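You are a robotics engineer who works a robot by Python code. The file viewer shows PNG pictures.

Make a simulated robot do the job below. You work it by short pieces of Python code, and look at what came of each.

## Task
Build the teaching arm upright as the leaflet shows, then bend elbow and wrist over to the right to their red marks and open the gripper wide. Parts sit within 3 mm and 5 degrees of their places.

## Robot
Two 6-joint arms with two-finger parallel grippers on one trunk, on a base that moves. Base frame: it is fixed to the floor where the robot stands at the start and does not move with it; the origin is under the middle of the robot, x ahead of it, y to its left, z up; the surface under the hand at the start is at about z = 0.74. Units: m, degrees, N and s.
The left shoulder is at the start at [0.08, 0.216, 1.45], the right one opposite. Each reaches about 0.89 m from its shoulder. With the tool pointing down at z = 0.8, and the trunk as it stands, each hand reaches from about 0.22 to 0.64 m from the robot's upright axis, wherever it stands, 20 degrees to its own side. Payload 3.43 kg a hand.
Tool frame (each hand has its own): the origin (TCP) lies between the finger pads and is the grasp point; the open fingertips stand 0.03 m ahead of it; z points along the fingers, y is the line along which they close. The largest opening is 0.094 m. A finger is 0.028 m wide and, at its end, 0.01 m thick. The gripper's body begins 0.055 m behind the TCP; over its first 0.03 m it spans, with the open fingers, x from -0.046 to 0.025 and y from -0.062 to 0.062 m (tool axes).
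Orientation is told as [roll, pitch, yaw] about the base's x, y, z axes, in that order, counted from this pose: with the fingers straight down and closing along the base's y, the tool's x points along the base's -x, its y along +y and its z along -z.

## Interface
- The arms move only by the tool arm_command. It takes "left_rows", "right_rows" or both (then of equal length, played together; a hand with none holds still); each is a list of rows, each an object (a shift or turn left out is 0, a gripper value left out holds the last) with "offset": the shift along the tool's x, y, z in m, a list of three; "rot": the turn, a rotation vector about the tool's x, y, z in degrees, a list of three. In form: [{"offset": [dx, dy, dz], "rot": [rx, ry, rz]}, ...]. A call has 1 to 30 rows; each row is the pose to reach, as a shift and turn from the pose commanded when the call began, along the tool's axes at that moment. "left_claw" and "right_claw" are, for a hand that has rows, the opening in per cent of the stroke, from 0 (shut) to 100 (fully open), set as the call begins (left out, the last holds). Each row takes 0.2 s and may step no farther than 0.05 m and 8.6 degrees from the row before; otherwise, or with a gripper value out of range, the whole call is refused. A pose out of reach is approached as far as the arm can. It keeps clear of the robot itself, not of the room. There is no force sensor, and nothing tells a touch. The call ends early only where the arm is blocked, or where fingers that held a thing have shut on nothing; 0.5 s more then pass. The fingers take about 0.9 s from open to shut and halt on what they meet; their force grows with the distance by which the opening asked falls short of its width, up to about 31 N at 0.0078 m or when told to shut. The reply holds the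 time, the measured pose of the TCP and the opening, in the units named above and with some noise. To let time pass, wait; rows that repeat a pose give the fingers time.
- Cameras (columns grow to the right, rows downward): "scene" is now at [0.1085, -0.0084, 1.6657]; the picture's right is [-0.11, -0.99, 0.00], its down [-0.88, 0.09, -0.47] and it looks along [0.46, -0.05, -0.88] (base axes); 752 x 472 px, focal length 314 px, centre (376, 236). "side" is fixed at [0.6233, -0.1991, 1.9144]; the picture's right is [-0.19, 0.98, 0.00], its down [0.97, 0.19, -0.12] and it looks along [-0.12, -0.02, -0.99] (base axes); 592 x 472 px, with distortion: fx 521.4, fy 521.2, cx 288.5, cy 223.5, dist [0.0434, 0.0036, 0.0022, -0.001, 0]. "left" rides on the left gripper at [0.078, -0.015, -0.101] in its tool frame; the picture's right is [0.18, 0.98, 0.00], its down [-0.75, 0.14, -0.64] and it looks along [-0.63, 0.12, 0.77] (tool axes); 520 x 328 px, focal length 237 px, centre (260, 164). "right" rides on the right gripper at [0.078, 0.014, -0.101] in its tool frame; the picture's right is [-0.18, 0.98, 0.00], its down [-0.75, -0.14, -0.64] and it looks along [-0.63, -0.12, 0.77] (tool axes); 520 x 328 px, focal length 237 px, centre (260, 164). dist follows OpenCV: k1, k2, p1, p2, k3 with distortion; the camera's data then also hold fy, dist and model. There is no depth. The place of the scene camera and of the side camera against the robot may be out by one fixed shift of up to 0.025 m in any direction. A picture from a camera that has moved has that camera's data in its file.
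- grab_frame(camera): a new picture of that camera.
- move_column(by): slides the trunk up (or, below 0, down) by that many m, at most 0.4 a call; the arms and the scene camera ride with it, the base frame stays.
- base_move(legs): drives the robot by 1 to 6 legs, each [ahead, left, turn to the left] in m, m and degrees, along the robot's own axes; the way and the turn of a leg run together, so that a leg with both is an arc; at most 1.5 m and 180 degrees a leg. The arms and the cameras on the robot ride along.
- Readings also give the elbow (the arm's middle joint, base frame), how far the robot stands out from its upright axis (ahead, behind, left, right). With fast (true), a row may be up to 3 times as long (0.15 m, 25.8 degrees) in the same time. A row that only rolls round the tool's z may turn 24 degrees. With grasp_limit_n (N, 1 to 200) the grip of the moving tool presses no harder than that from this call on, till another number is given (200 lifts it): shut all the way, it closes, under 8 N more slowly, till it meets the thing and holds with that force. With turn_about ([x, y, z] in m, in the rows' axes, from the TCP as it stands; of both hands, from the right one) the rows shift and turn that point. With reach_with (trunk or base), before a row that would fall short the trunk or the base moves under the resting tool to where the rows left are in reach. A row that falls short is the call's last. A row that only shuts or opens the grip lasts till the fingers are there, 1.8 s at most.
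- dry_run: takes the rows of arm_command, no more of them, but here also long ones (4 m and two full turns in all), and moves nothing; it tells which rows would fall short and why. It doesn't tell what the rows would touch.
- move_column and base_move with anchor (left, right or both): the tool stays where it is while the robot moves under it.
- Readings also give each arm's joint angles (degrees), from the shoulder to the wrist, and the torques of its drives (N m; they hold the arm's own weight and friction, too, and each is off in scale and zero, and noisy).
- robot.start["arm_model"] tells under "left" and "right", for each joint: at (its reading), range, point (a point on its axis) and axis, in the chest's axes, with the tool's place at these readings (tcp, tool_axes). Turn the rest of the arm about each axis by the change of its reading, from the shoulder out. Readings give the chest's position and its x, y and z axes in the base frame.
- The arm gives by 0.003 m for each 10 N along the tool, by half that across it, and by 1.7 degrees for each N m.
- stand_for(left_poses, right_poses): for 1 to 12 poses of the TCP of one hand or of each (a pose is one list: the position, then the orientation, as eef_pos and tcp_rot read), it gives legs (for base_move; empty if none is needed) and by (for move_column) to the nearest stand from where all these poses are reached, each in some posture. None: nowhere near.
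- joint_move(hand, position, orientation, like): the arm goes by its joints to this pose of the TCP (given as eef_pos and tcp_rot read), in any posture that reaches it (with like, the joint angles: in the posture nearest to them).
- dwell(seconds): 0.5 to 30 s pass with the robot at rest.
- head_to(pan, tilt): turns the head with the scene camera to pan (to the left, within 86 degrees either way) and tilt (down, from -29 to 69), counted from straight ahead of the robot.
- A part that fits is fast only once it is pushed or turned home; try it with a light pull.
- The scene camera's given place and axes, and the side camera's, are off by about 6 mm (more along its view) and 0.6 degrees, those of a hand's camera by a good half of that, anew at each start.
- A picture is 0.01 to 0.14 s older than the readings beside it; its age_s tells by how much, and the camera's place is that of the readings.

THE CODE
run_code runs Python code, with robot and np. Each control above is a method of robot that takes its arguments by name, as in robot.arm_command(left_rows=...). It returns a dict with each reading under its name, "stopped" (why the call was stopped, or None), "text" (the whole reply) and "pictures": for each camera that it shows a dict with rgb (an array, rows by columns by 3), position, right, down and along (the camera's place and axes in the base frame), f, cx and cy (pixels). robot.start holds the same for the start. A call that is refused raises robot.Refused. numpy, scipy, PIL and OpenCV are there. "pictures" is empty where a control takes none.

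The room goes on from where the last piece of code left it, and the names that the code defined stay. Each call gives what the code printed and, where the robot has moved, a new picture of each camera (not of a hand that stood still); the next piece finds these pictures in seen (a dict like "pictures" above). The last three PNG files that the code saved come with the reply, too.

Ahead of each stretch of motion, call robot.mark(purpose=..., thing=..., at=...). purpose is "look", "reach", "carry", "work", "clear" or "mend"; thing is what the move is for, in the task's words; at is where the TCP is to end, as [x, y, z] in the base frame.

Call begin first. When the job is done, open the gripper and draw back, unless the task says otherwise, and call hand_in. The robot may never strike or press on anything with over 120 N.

Request:
begin()

```text
The code runs in /workdir/runs/start0.
time_s: 0.0
left_eef_pos: [0.5491, 0.1878, 1.0214]
left_tcp_rot: [0.0, -0.1, 0.0]
left_opening: 0.094
left_joint angles: [-3.4, 21.2, 0.0, 94.0, 0.0, -115.2, 3.4]
left_joint torques: [-0.14, 14.46, 0.5, 5.3, 0.13, -0.08, -0.09]
left_elbow: [0.2436, 0.2073, 1.1271]
right_eef_pos: [0.4666, -0.2577, 0.9725]
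right_tcp_rot: [0.0, 0.0, 0.1]
right_opening: 0.0937
right_joint angles: [6.3, 6.8, 0.0, 105.0, 0.0, -111.7, -6.4]
right_joint torques: [-1.45, 10.58, -0.22, 7.33, -0.06, -0.21, 0.16]
right_elbow: [0.1603, -0.2252, 1.095]
trunk travel left (down, up): [-0.781, 0.059]
robot x, y, heading: [0.0007, -0.0006, -0.1]
stands out: [0.594, 0.332, 0.304, 0.32]
chest position: [-0.0007, -0.0004, 1.4505]
chest axes: [[1.0, 0.0, -0.0002], [0.0, 1.0, 0.0], [0.0002, 0.0, 1.0]]
head pan, tilt: [-6.1, 62.1]
at 0 s; pictures: scene, right, left, side
```

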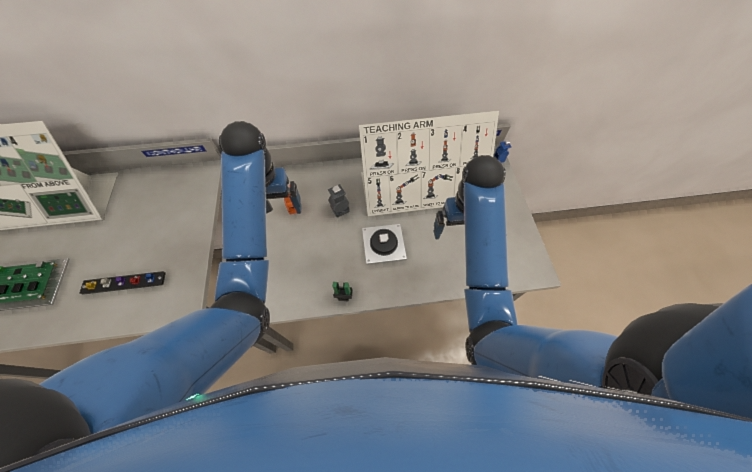

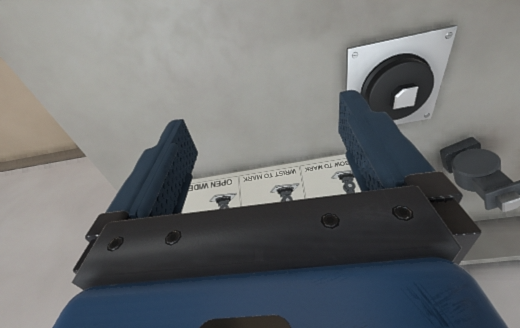

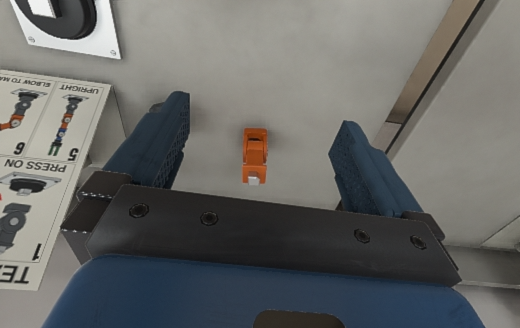

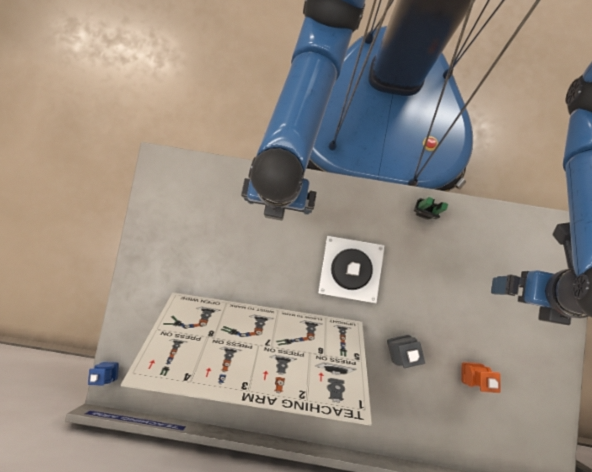

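```python
from PIL import Image
import cv2, json
print(robot.start.keys())
P=robot.start['pictures']
for k,v in P.items():
    print(k,{a:(b if a!='rgb' else b.shape) for a,b in v.items()})
def crop(pic,box,s,name,rot=0):
    im=Image.fromarray(pic['rgb'] if isinstance(pic,dict) else pic).crop(box)
    im=im.resize((int(im.width*s),int(im.height*s)),Image.LANCZOS)
    if rot: im=im.rotate(rot,expand=True)
    im.save(name)
crop(P['scene'],(340,100,520,230),7,'a.png')
crop(P['side'],(110,280,390,440),5,'b.png',180)
print(json.dumps(robot.start['arm_model'],default=str))
```

```text
dict_keys(['stopped', 'text', 'time_s', 'left_eef_pos', 'left_tcp_rot', 'left_opening', 'left_joint angles', 'left_joint torques', 'left_elbow', 'right_eef_pos', 'right_tcp_rot', 'right_opening', 'right_joint angles', 'right_joint torques', 'right_elbow', 'trunk travel left (down, up)', 'robot x, y, heading', 'stands out', 'chest position', 'chest axes', 'head pan, tilt', 'pictures', 'arm_model'])
scene {'position': array([ 0.1085, -0.0084,  1.6657]), 'right': array([-0.1067, -0.9943,  0.    ]), 'down': array([-0.879 ,  0.0943, -0.4673]), 'along': array([ 0.4647, -0.0499, -0.8841]), 'f': 314.0, 'cx': 376.0, 'cy': 236.0, 'age_s': 0.035, 'rgb': (472, 752, 3)}
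right {'position': array([ 0.3871, -0.2453,  1.073 ]), 'right': array([1.839e-01, 9.829e-01, 4.000e-04]), 'down': array([ 0.7531, -0.1413,  0.6426]), 'along': array([ 0.6317, -0.1179, -0.7663]), 'f': 236.8, 'cx': 260.0, 'cy': 164.0, 'age_s': 0.024, 'rgb': (328, 520, 3)}
left {'position': array([0.4708, 0.1747, 1.1218]), 'right': array([-1.830e-01,  9.831e-01, -3.000e-04]), 'down': array([0.7537, 0.1404, 0.642 ]), 'along': array([ 0.6312,  0.1173, -0.7667]), 'f': 236.8, 'cx': 260.0, 'cy': 164.0, 'age_s': 0.041, 'rgb': (328, 520, 3)}
side {'position': array([ 0.6233, -0.1991,  1.9144]), 'right': array([-0.1936,  0.9811,  0.    ]), 'down': array([ 0.9738,  0.1922, -0.1216]), 'along': array([-0.1193, -0.0235, -0.9926]), 'f': 521.4, 'cx': 288.5, 'cy': 223.5, 'fy': 521.2, 'dist': array([ 0.0434,  0.0036,  0.0022, -0.001 ,  0.    ]), 'model': 'radial', 'age_s': 0.099, 'rgb': (472, 592, 3)}
{"left": {"at": [-3.38, 21.22, 0.0, 94.02, 0.0, -115.17, 3.38], "range": [[-107.0, 107.0], [-66.0, 124.0], [0.0, 0.0], [2.0, 147.0], [-164.0, 164.0], [-115.0, 115.0], [-172.0, 172.0]], "point": [[0.0796, 0.2157, 0.1021], [0.0797, 0.2156, 0.0002], [0.119, 0.2133, -0.1011], [0.2451, 0.2059, -0.3242], [0.3526, 0.1995, -0.3143], [0.5476, 0.188, -0.2222], [0.5477, 0.188, -0.2922]], "axis": [[-0.0002, 0.0, 1.0], [-0.059, -0.9983, 0.0], [0.0, 0.0, 0.0], [-0.059, -0.9983, 0.0], [-0.9029, 0.0534, -0.4265], [-0.059, -0.9983, 0.0], [-0.0014, 0.0, 1.0]], "slides": [false, false, false, false, false, false, false], "tcp": [0.5479, 0.188, -0.4272], "tool_axes": [[-1.0, 0.0, -0.0014], [0.0, 1.0, 0.0], [0.0014, 0.0, -1.0]]}, "right": {"at": [6.31, 6.76, 0.0, 104.97, -0.02, -111.69, -6.36], "range": [[-107.0, 107.0], [-66.0, 124.0], [0.0, 0.0], [2.0, 147.0], [-164.0, 164.0], [-115.0, 115.0], [-172.0, 172.0]],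 "point": [[0.0796, -0.2156, 0.1021], [0.0797, -0.2156, 0.0002], [0.0924, -0.217, -0.1077], [0.1587, -0.2243, -0.3553], [0.2661, -0.2362, -0.3521], [0.4655, -0.2583, -0.2721], [0.4655, -0.2583, -0.3421]], "axis": [[0.0002, 0.0, -1.0], [-0.1099, -0.9939, 0.0], [0.0, 0.0, 0.0], [-0.1099, -0.9939, 0.0], [0.9233, -0.1021, 0.3704], [-0.11, -0.9939, 0.0003], [0.0008, -0.0004, -1.0]], "slides": [false, false, false, false, false, false, false], "tcp": [0.4656, -0.2583, -0.4771], "tool_axes": [[-1.0, -0.0008, -0.0008], [-0.0008, 1.0, -0.0004], [0.0008, -0.0004, -1.0]]}}
at 0 s; pictures: a.png, b.png
```

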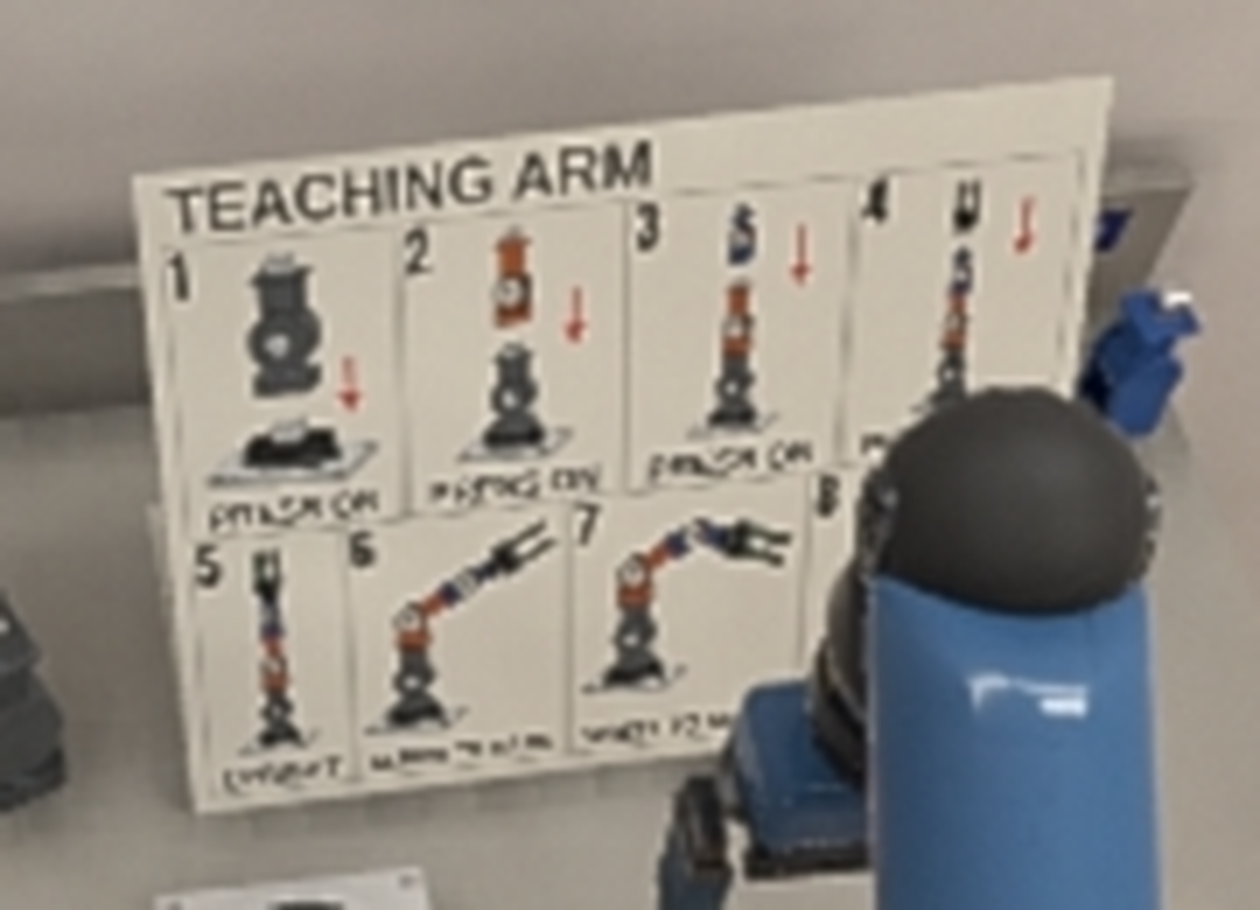

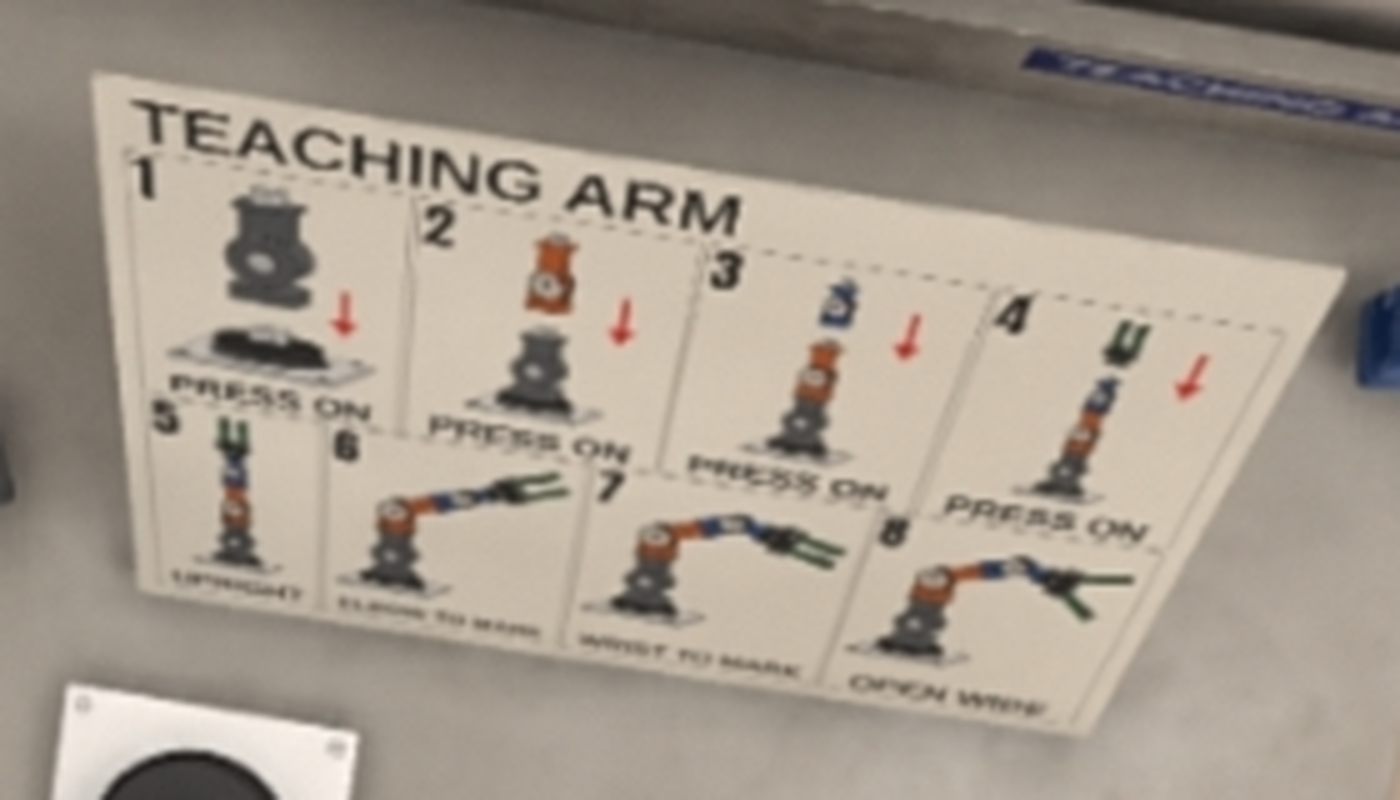

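```python
def tiles(items,name,cols=3,size=420):
    rows=(len(items)+cols-1)//cols
    W=Image.new('RGB',(cols*size,rows*size))
    for i,it in enumerate(items):
        pic,(u,v),r=it[:3]
        im=Image.fromarray(pic['rgb'] if isinstance(pic,dict) else pic).crop((u-r,v-r,u+r,v+r)).resize((size,size),Image.BICUBIC)
        if len(it)>3 and it[3]: im=im.rotate(it[3])
        W.paste(im,((i%cols)*size,(i//cols)*size))
    W.save(name)
def avg(cam,n=8):
    fr=[robot.grab_frame(camera=cam) for _ in range(n)]
    ps=[f['pictures'][cam] for f in fr]
    p=dict(ps[-1]); p['rgb']=np.clip(np.mean([q['rgb'].astype(float) for q in ps],0)+.5,0,255).astype(np.uint8)
    return p
S0={c:avg(c) for c in ['scene','side','left','right']}
tiles([(S0['scene'],(384,243),30),(S0['scene'],(338,200),30),(S0['scene'],(290,200),30),(S0['scene'],(342,290),20),(S0['scene'],(503,151),20)],'a.png')
tiles([(S0['side'],(352,269),40),(S0['side'],(407,351),30),(S0['side'],(481,377),30),(S0['side'],(431,208),25),(S0['side'],(102,374),25)],'b.png')
tiles([(S0['left'],(255,155),40,180),(S0['right'],(400,85),60,180),(S0['right'],(475,170),45,180),(S0['left'],(55,130),60,180),(S0['left'],(45,215),55,180),(S0['right'],(270,190),90,180)],'c.png')
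```

```text
at 0 s; pictures: a.png, b.png, c.png
```

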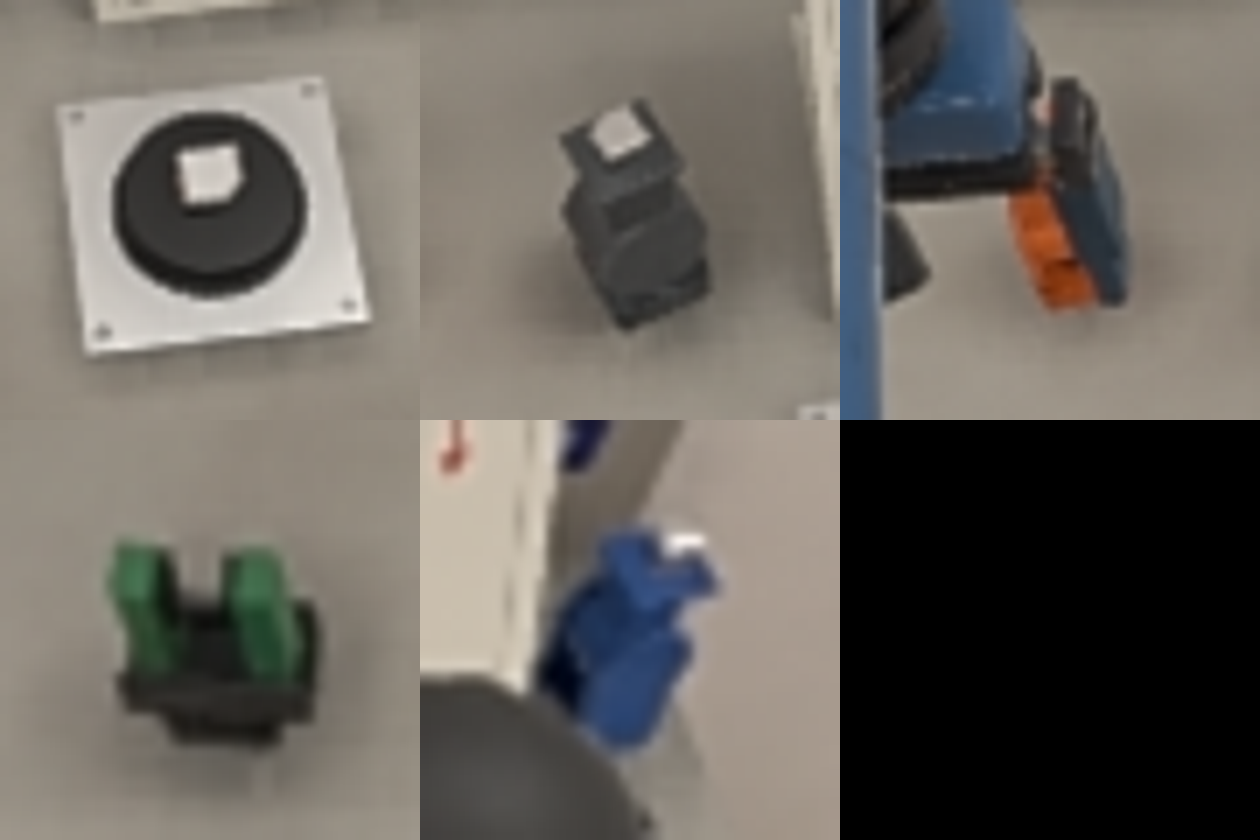

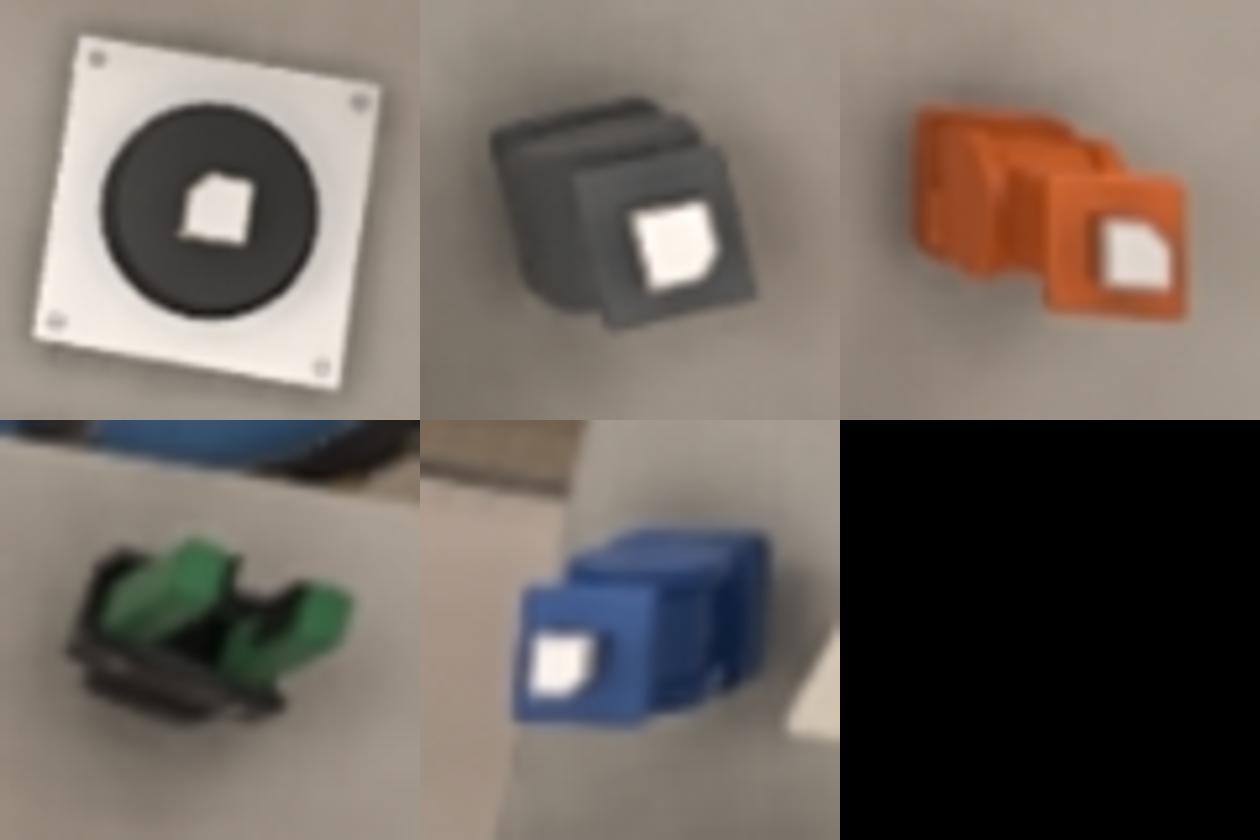

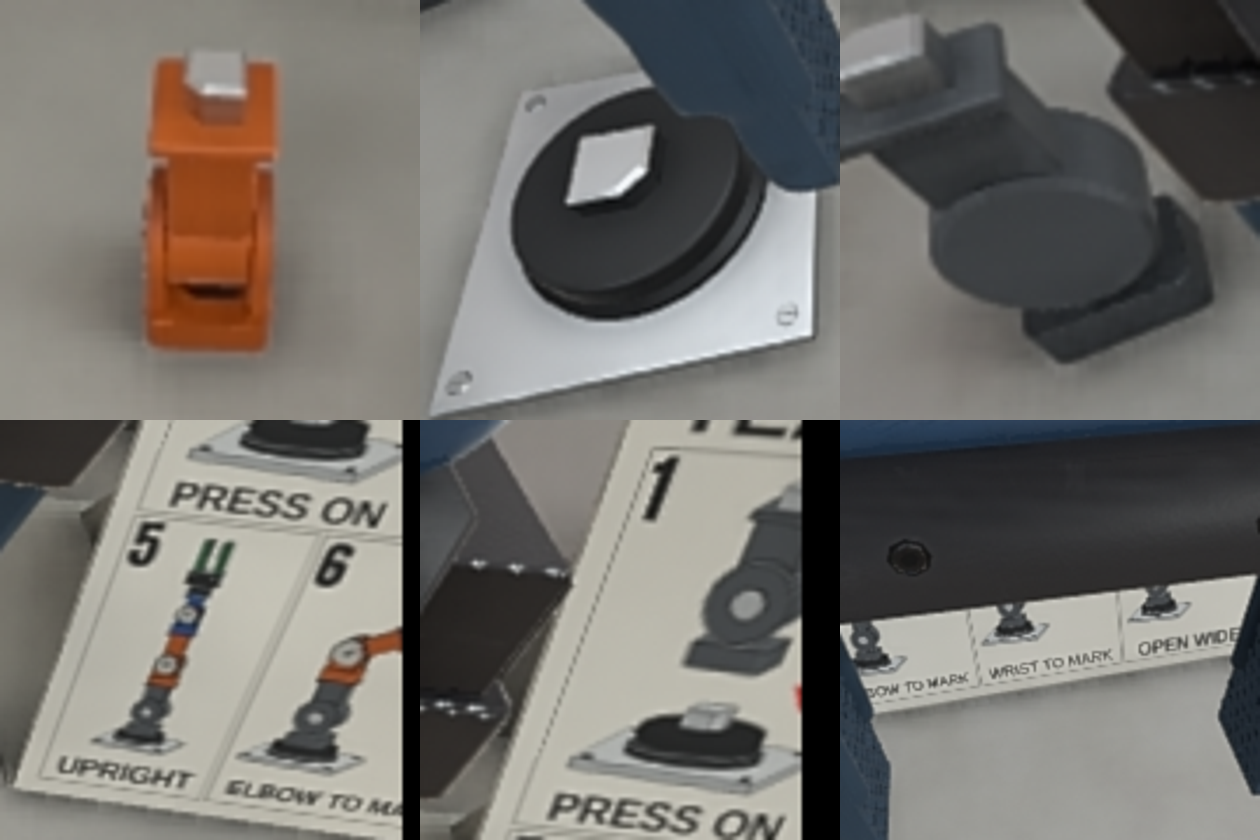

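```python
from scipy.spatial.transform import Rotation as Rot
from scipy.optimize import least_squares
from PIL import ImageDraw
import pickle
np.set_printoptions(precision=4,suppress=True,linewidth=160)
def camR(c): 
    R=np.array([c['right'],c['down'],c['along']]).T
    u,s,vt=np.linalg.svd(R); return u@vt
def proj(c,X):
    X=np.atleast_2d(X); q=(X-c['position'])@camR(c)
    x=q[:,0]/q[:,2]; y=q[:,1]/q[:,2]
    if 'dist' in c:
        k1,k2,p1,p2,k3=c['dist']; r2=x*x+y*y; d=1+k1*r2+k2*r2**2+k3*r2**3
        x,y=x*d+2*p1*x*y+p2*(r2+2*x*x), y*d+p1*(r2+2*y*y)+2*p2*x*y
    return np.stack([c['f']*x+c['cx'],c.get('fy',c['f'])*y+c['cy']],1)
def ray(c,uv):
    x=(uv[0]-c['cx'])/c['f']; y=(uv[1]-c['cy'])/c.get('fy',c['f'])
    if 'dist' in c:
        k1,k2,p1,p2,k3=c['dist']; x0,y0=x,y
        for _ in range(10):
            r2=x*x+y*y; d=1+k1*r2+k2*r2**2+k3*r2**3
            x,y=(x0-2*p1*x*y-p2*(r2+2*x*x))/d,(y0-p1*(r2+2*y*y)-2*p2*x*y)/d
    v=camR(c)@np.array([x,y,1.]); return v/np.linalg.norm(v)
def onz(c,uv,z):
    r=ray(c,uv); return c['position']+r*(z-c['position'][2])/r[2]
def tri(obs):
    A=np.zeros((3,3));b=np.zeros(3)
    for c,uv in obs:
        r=ray(c,uv);M=np.eye(3)-np.outer(r,r);A+=M;b+=M@c['position']
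    X=np.linalg.solve(A,b)
    return X,[np.round(proj(c,X)[0]-uv,1) for c,uv in obs]
# pixel coordinates are continuous: pixel i covers [i,i+1]
def zoom(pic,cen,r,size=620,step=None,pts=None,segs=None,gain=1,gamma=1):
    u,v=int(round(cen[0])),int(round(cen[1]))
    a=pic['rgb'].astype(float)/255
    a=np.clip((a*gain)**gamma,0,1)
    im=Image.fromarray((a*255).astype(np.uint8)).crop((u-r,v-r,u+r,v+r)).resize((size,size),Image.BICUBIC)
    d=ImageDraw.Draw(im); s=size/(2*r)
    step=step or (5 if r<=22 else 10 if r<=60 else 20)
    for k in range((u-r)//step*step+step,u+r,step):
        d.line([((k-u+r)*s,0),((k-u+r)*s,8)],fill=(255,255,0)); d.text(((k-u+r)*s-8,9),str(k),fill=(255,255,0))
        for j in range((v-r)//step*step+step,v+r,step):
            d.rectangle([(k-u+r)*s-.5,(j-v+r)*s-.5,(k-u+r)*s+.5,(j-v+r)*s+.5],fill=(0,255,255))
    for j in range((v-r)//step*step+step,v+r,step):
        d.line([(0,(j-v+r)*s),(8,(j-v+r)*s)],fill=(255,255,0)); d.text((10,(j-v+r)*s-5),str(j),fill=(255,255,0))
    T=lambda p:((p[0]-u+r)*s,(p[1]-v+r)*s)
    if pts is not None:
        for p in pts:
            x,y=T(p); d.line([(x-4,y),(x+4,y)],fill=(255,0,255)); d.line([(x,y-4),(x,y+4)],fill=(255,0,255))
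    if segs is not None:
        for sg in segs:
            d.line([T(p) for p in sg],fill=(0,255,0))
    return im
def sheet(ims,name,cols=2):
    w,h=ims[0].size; rows=(len(ims)+cols-1)//cols
    W=Image.new('RGB',(min(cols,len(ims))*w,rows*h))
    for i,im in enumerate(ims): W.paste(im,((i%cols)*w,(i//cols)*h))
    W.save(name)
sc,sd,L0,R0=S0['scene'],S0['side'],S0['left'],S0['right']
print('base peg',tri([(sc,(384,238)),(sd,(353.5,269.3)),(R0,(405.5,97))]))
print('grey peg',tri([(sc,(336.7,189)),(sd,(413.5,355.7))]))
print('orange peg',tri([(L0,(254,181.5)),(sd,(493.3,383.3))]))
print('blue peg',tri([(sc,(508,142.5)),(sd,(94,378))]))
print('green tipL',tri([(sc,(335.4,284.5)),(sd,(444.5,205))]))
print('green tipR',tri([(sc,(346.7,285)),(sd,(430,200))]))
sheet([zoom(sc,(384,243),28),zoom(sd,(352,269),38),zoom(R0,(402,80),60),zoom(L0,(70,40),58)],'a.png')
```

```text
base peg (array([ 0.5583, -0.0771,  0.7791]), [array([-1.6,  1.9]), array([-4. , -0.5]), array([3.1, 3.8])])
grey peg (array([0.7025, 0.0567, 0.8765]), [array([-2.1, -0.6]), array([-3.3, -1.7])])
orange peg (array([0.7234, 0.2182, 0.8637]), [array([3.8, 2.6]), array([-3.6, -1.9])])
blue peg (array([ 0.8679, -0.551 ,  0.8383]), [array([-2.5, -0.3]), array([-3.4, -2.5])])
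green tipL (array([0.3973, 0.0745, 0.8648]), [array([-1.8, -0.4]), array([-2.4, -1. ])])
green tipR (array([0.3927, 0.0444, 0.8646]), [array([-1.8, -0.4]), array([-2.2, -1. ])])
at 0 s; pictures: a.png
```

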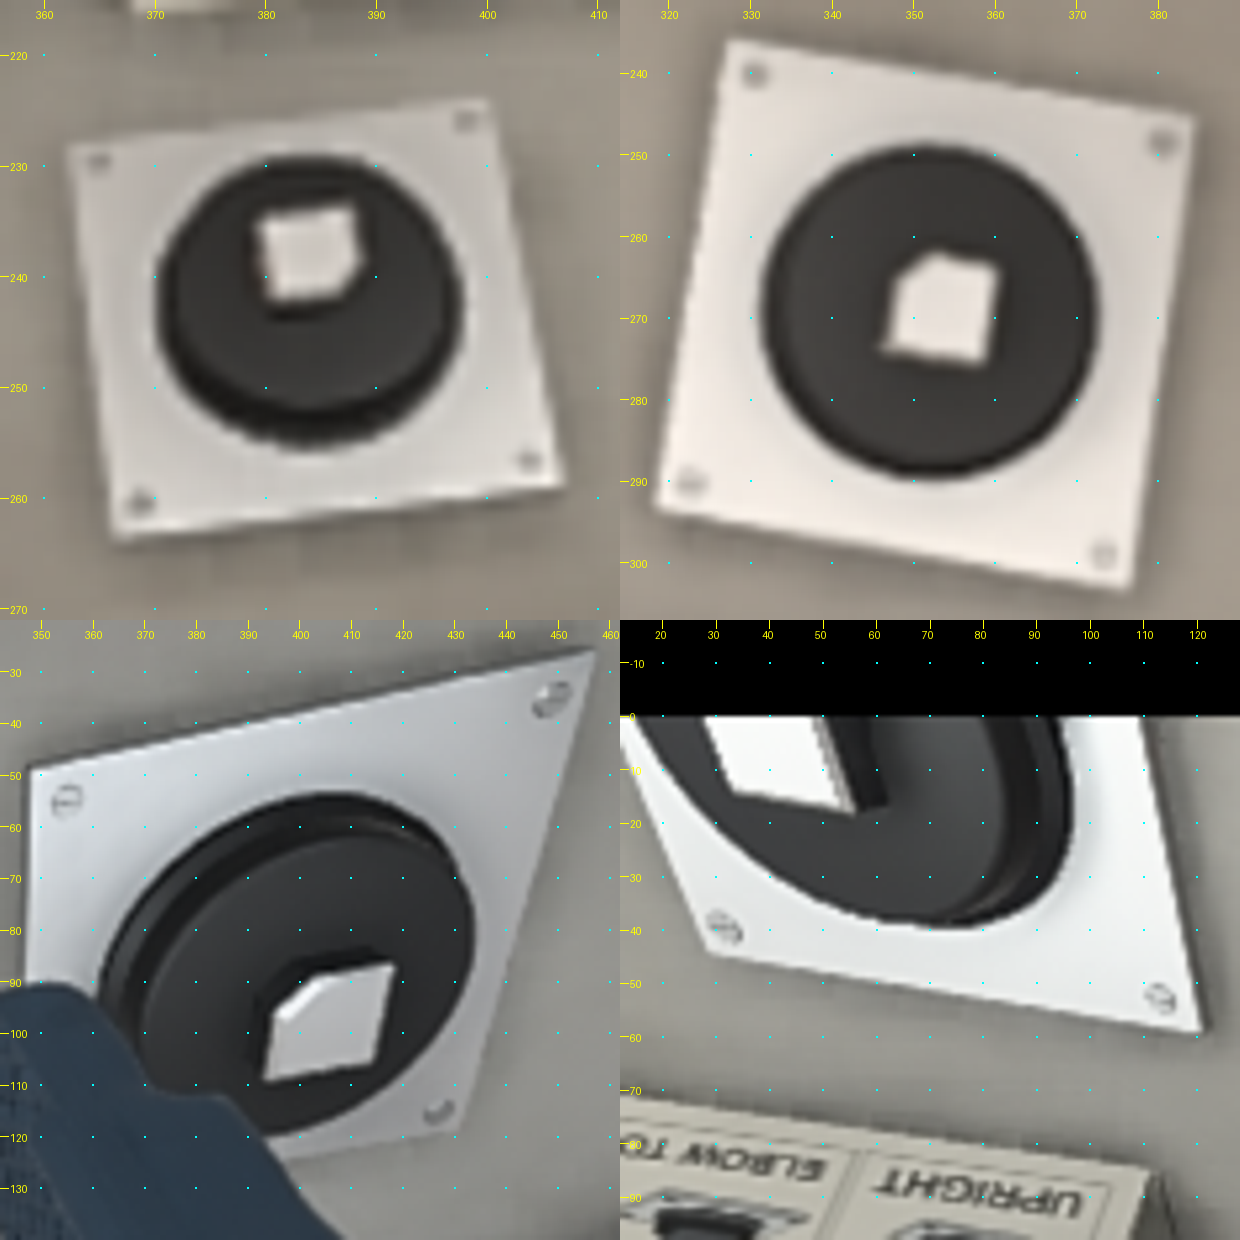

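```python
sheet([zoom(sc,(338,200),22,gain=1.3),zoom(sd,(407,351),22,gain=1.3),zoom(R0,(478,175),44,gain=1.5),zoom(L0,(255,155),34,gain=1.2)],'a.png')
sheet([zoom(sc,(405,180),48),zoom(sd,(320,365),60),zoom(R0,(270,185),90),zoom(L0,(58,125),60)],'b.png')
sheet([zoom(L0,(160,150),70,gain=2),zoom(L0,(370,170),70,gain=2),zoom(R0,(150,170),70,gain=2),zoom(R0,(365,150),70,gain=2)],'c.png')
```

```text
at 0 s; pictures: a.png, b.png, c.png
```

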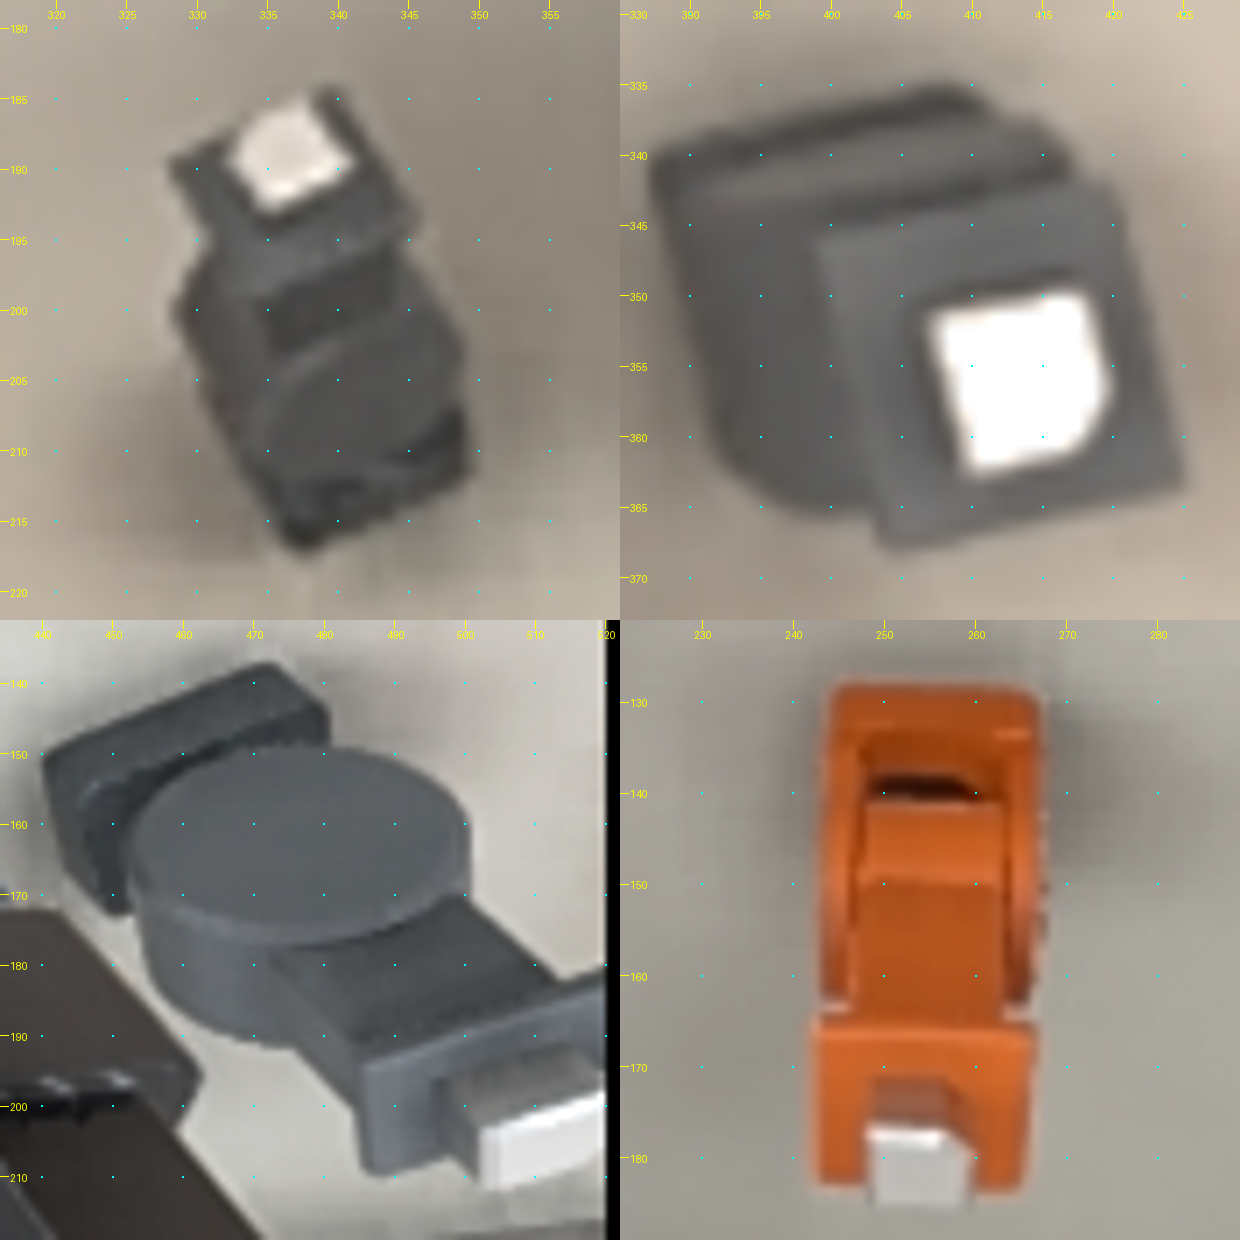

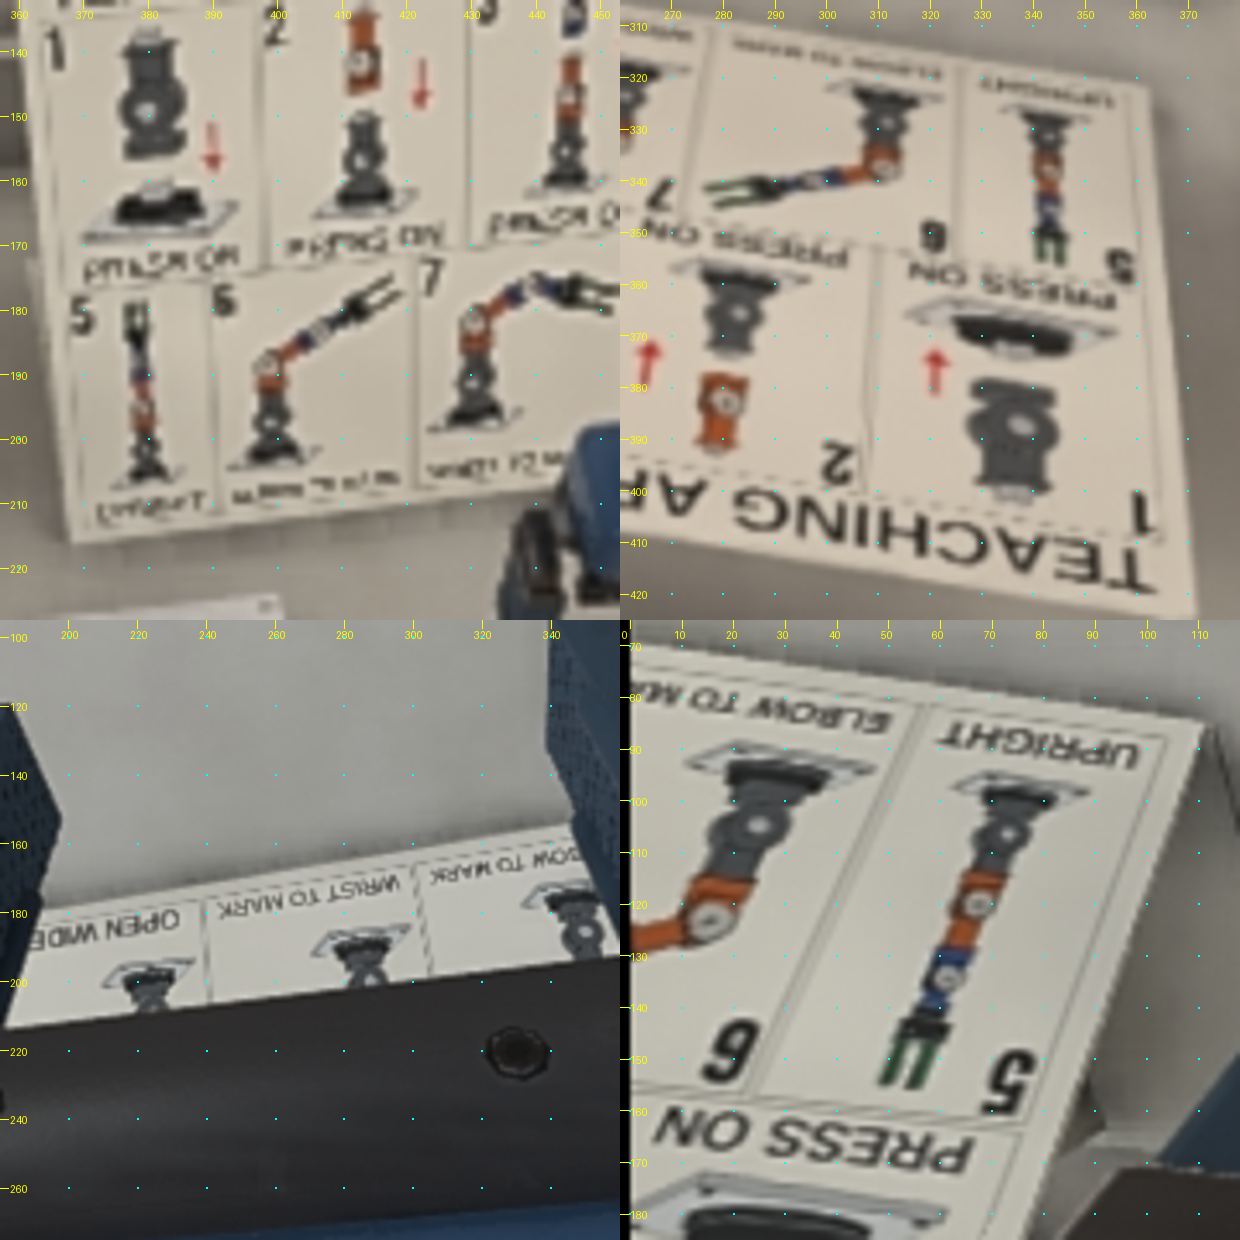

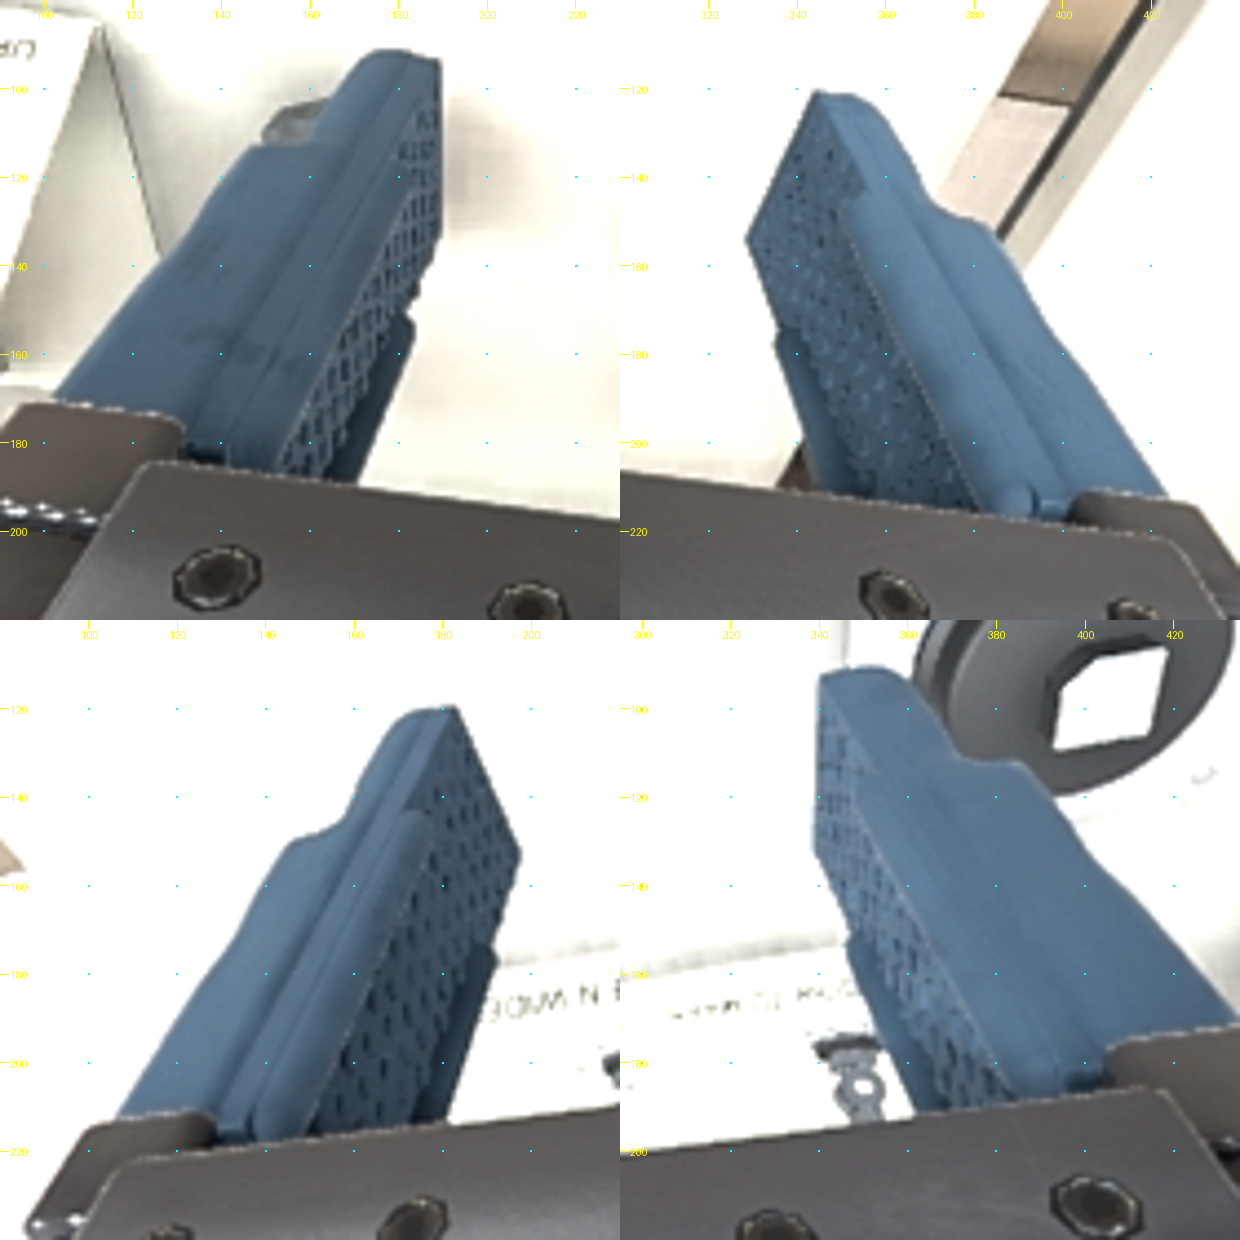

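```python
sheet([zoom(sd,(481,377),22,gain=1.1),zoom(sd,(102,374),20,gain=1.3),zoom(sc,(503,151),16,gain=1.3),zoom(sd,(431,208),20,gain=1.5,gamma=.7)],'a.png')
sheet([zoom(L0,(174,214),50,gain=2),zoom(L0,(390,238),50,gain=2),zoom(R0,(143,240),50,gain=2),zoom(R0,(365,216),50,gain=2)],'b.png')
sheet([zoom(sc,(342,290),16,gain=1.5,gamma=.7),zoom(sc,(430,160),80),zoom(sd,(170,340),60),zoom(L0,(40,250),50)],'c.png')
r=[robot.grab_frame(camera='left') for _ in range(4)]
for q in r: print({k:v for k,v in q.items() if k not in('pictures','text')}); print({a:b for a,b in q['pictures']['left'].items() if a!='rgb'})
```

```text
{'stopped': None, 'taken': ''}
{'position': array([0.4708, 0.1747, 1.1218]), 'right': array([-0.183 ,  0.9831, -0.0003]), 'down': array([0.7537, 0.1404, 0.642 ]), 'along': array([ 0.6312,  0.1173, -0.7667]), 'f': 236.8, 'cx': 260.0, 'cy': 164.0, 'age_s': 0.041}
{'stopped': None, 'taken': ''}
{'position': array([0.4708, 0.1747, 1.1218]), 'right': array([-0.183 ,  0.9831, -0.0003]), 'down': array([0.7537, 0.1404, 0.642 ]), 'along': array([ 0.6312,  0.1173, -0.7667]), 'f': 236.8, 'cx': 260.0, 'cy': 164.0, 'age_s': 0.041}
{'stopped': None, 'taken': ''}
{'position': array([0.4708, 0.1747, 1.1218]), 'right': array([-0.183 ,  0.9831, -0.0003]), 'down': array([0.7537, 0.1404, 0.642 ]), 'along': array([ 0.6312,  0.1173, -0.7667]), 'f': 236.8, 'cx': 260.0, 'cy': 164.0, 'age_s': 0.041}
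{'stopped': None, 'taken': ''}
{'position': array([0.4708, 0.1747, 1.1218]), 'right': array([-0.183 ,  0.9831, -0.0003]), 'down': array([0.7537, 0.1404, 0.642 ]), 'along': array([ 0.6312,  0.1173, -0.7667]), 'f': 236.8, 'cx': 260.0, 'cy': 164.0, 'age_s': 0.041}
at 0 s; pictures: a.png, b.png, c.png
```

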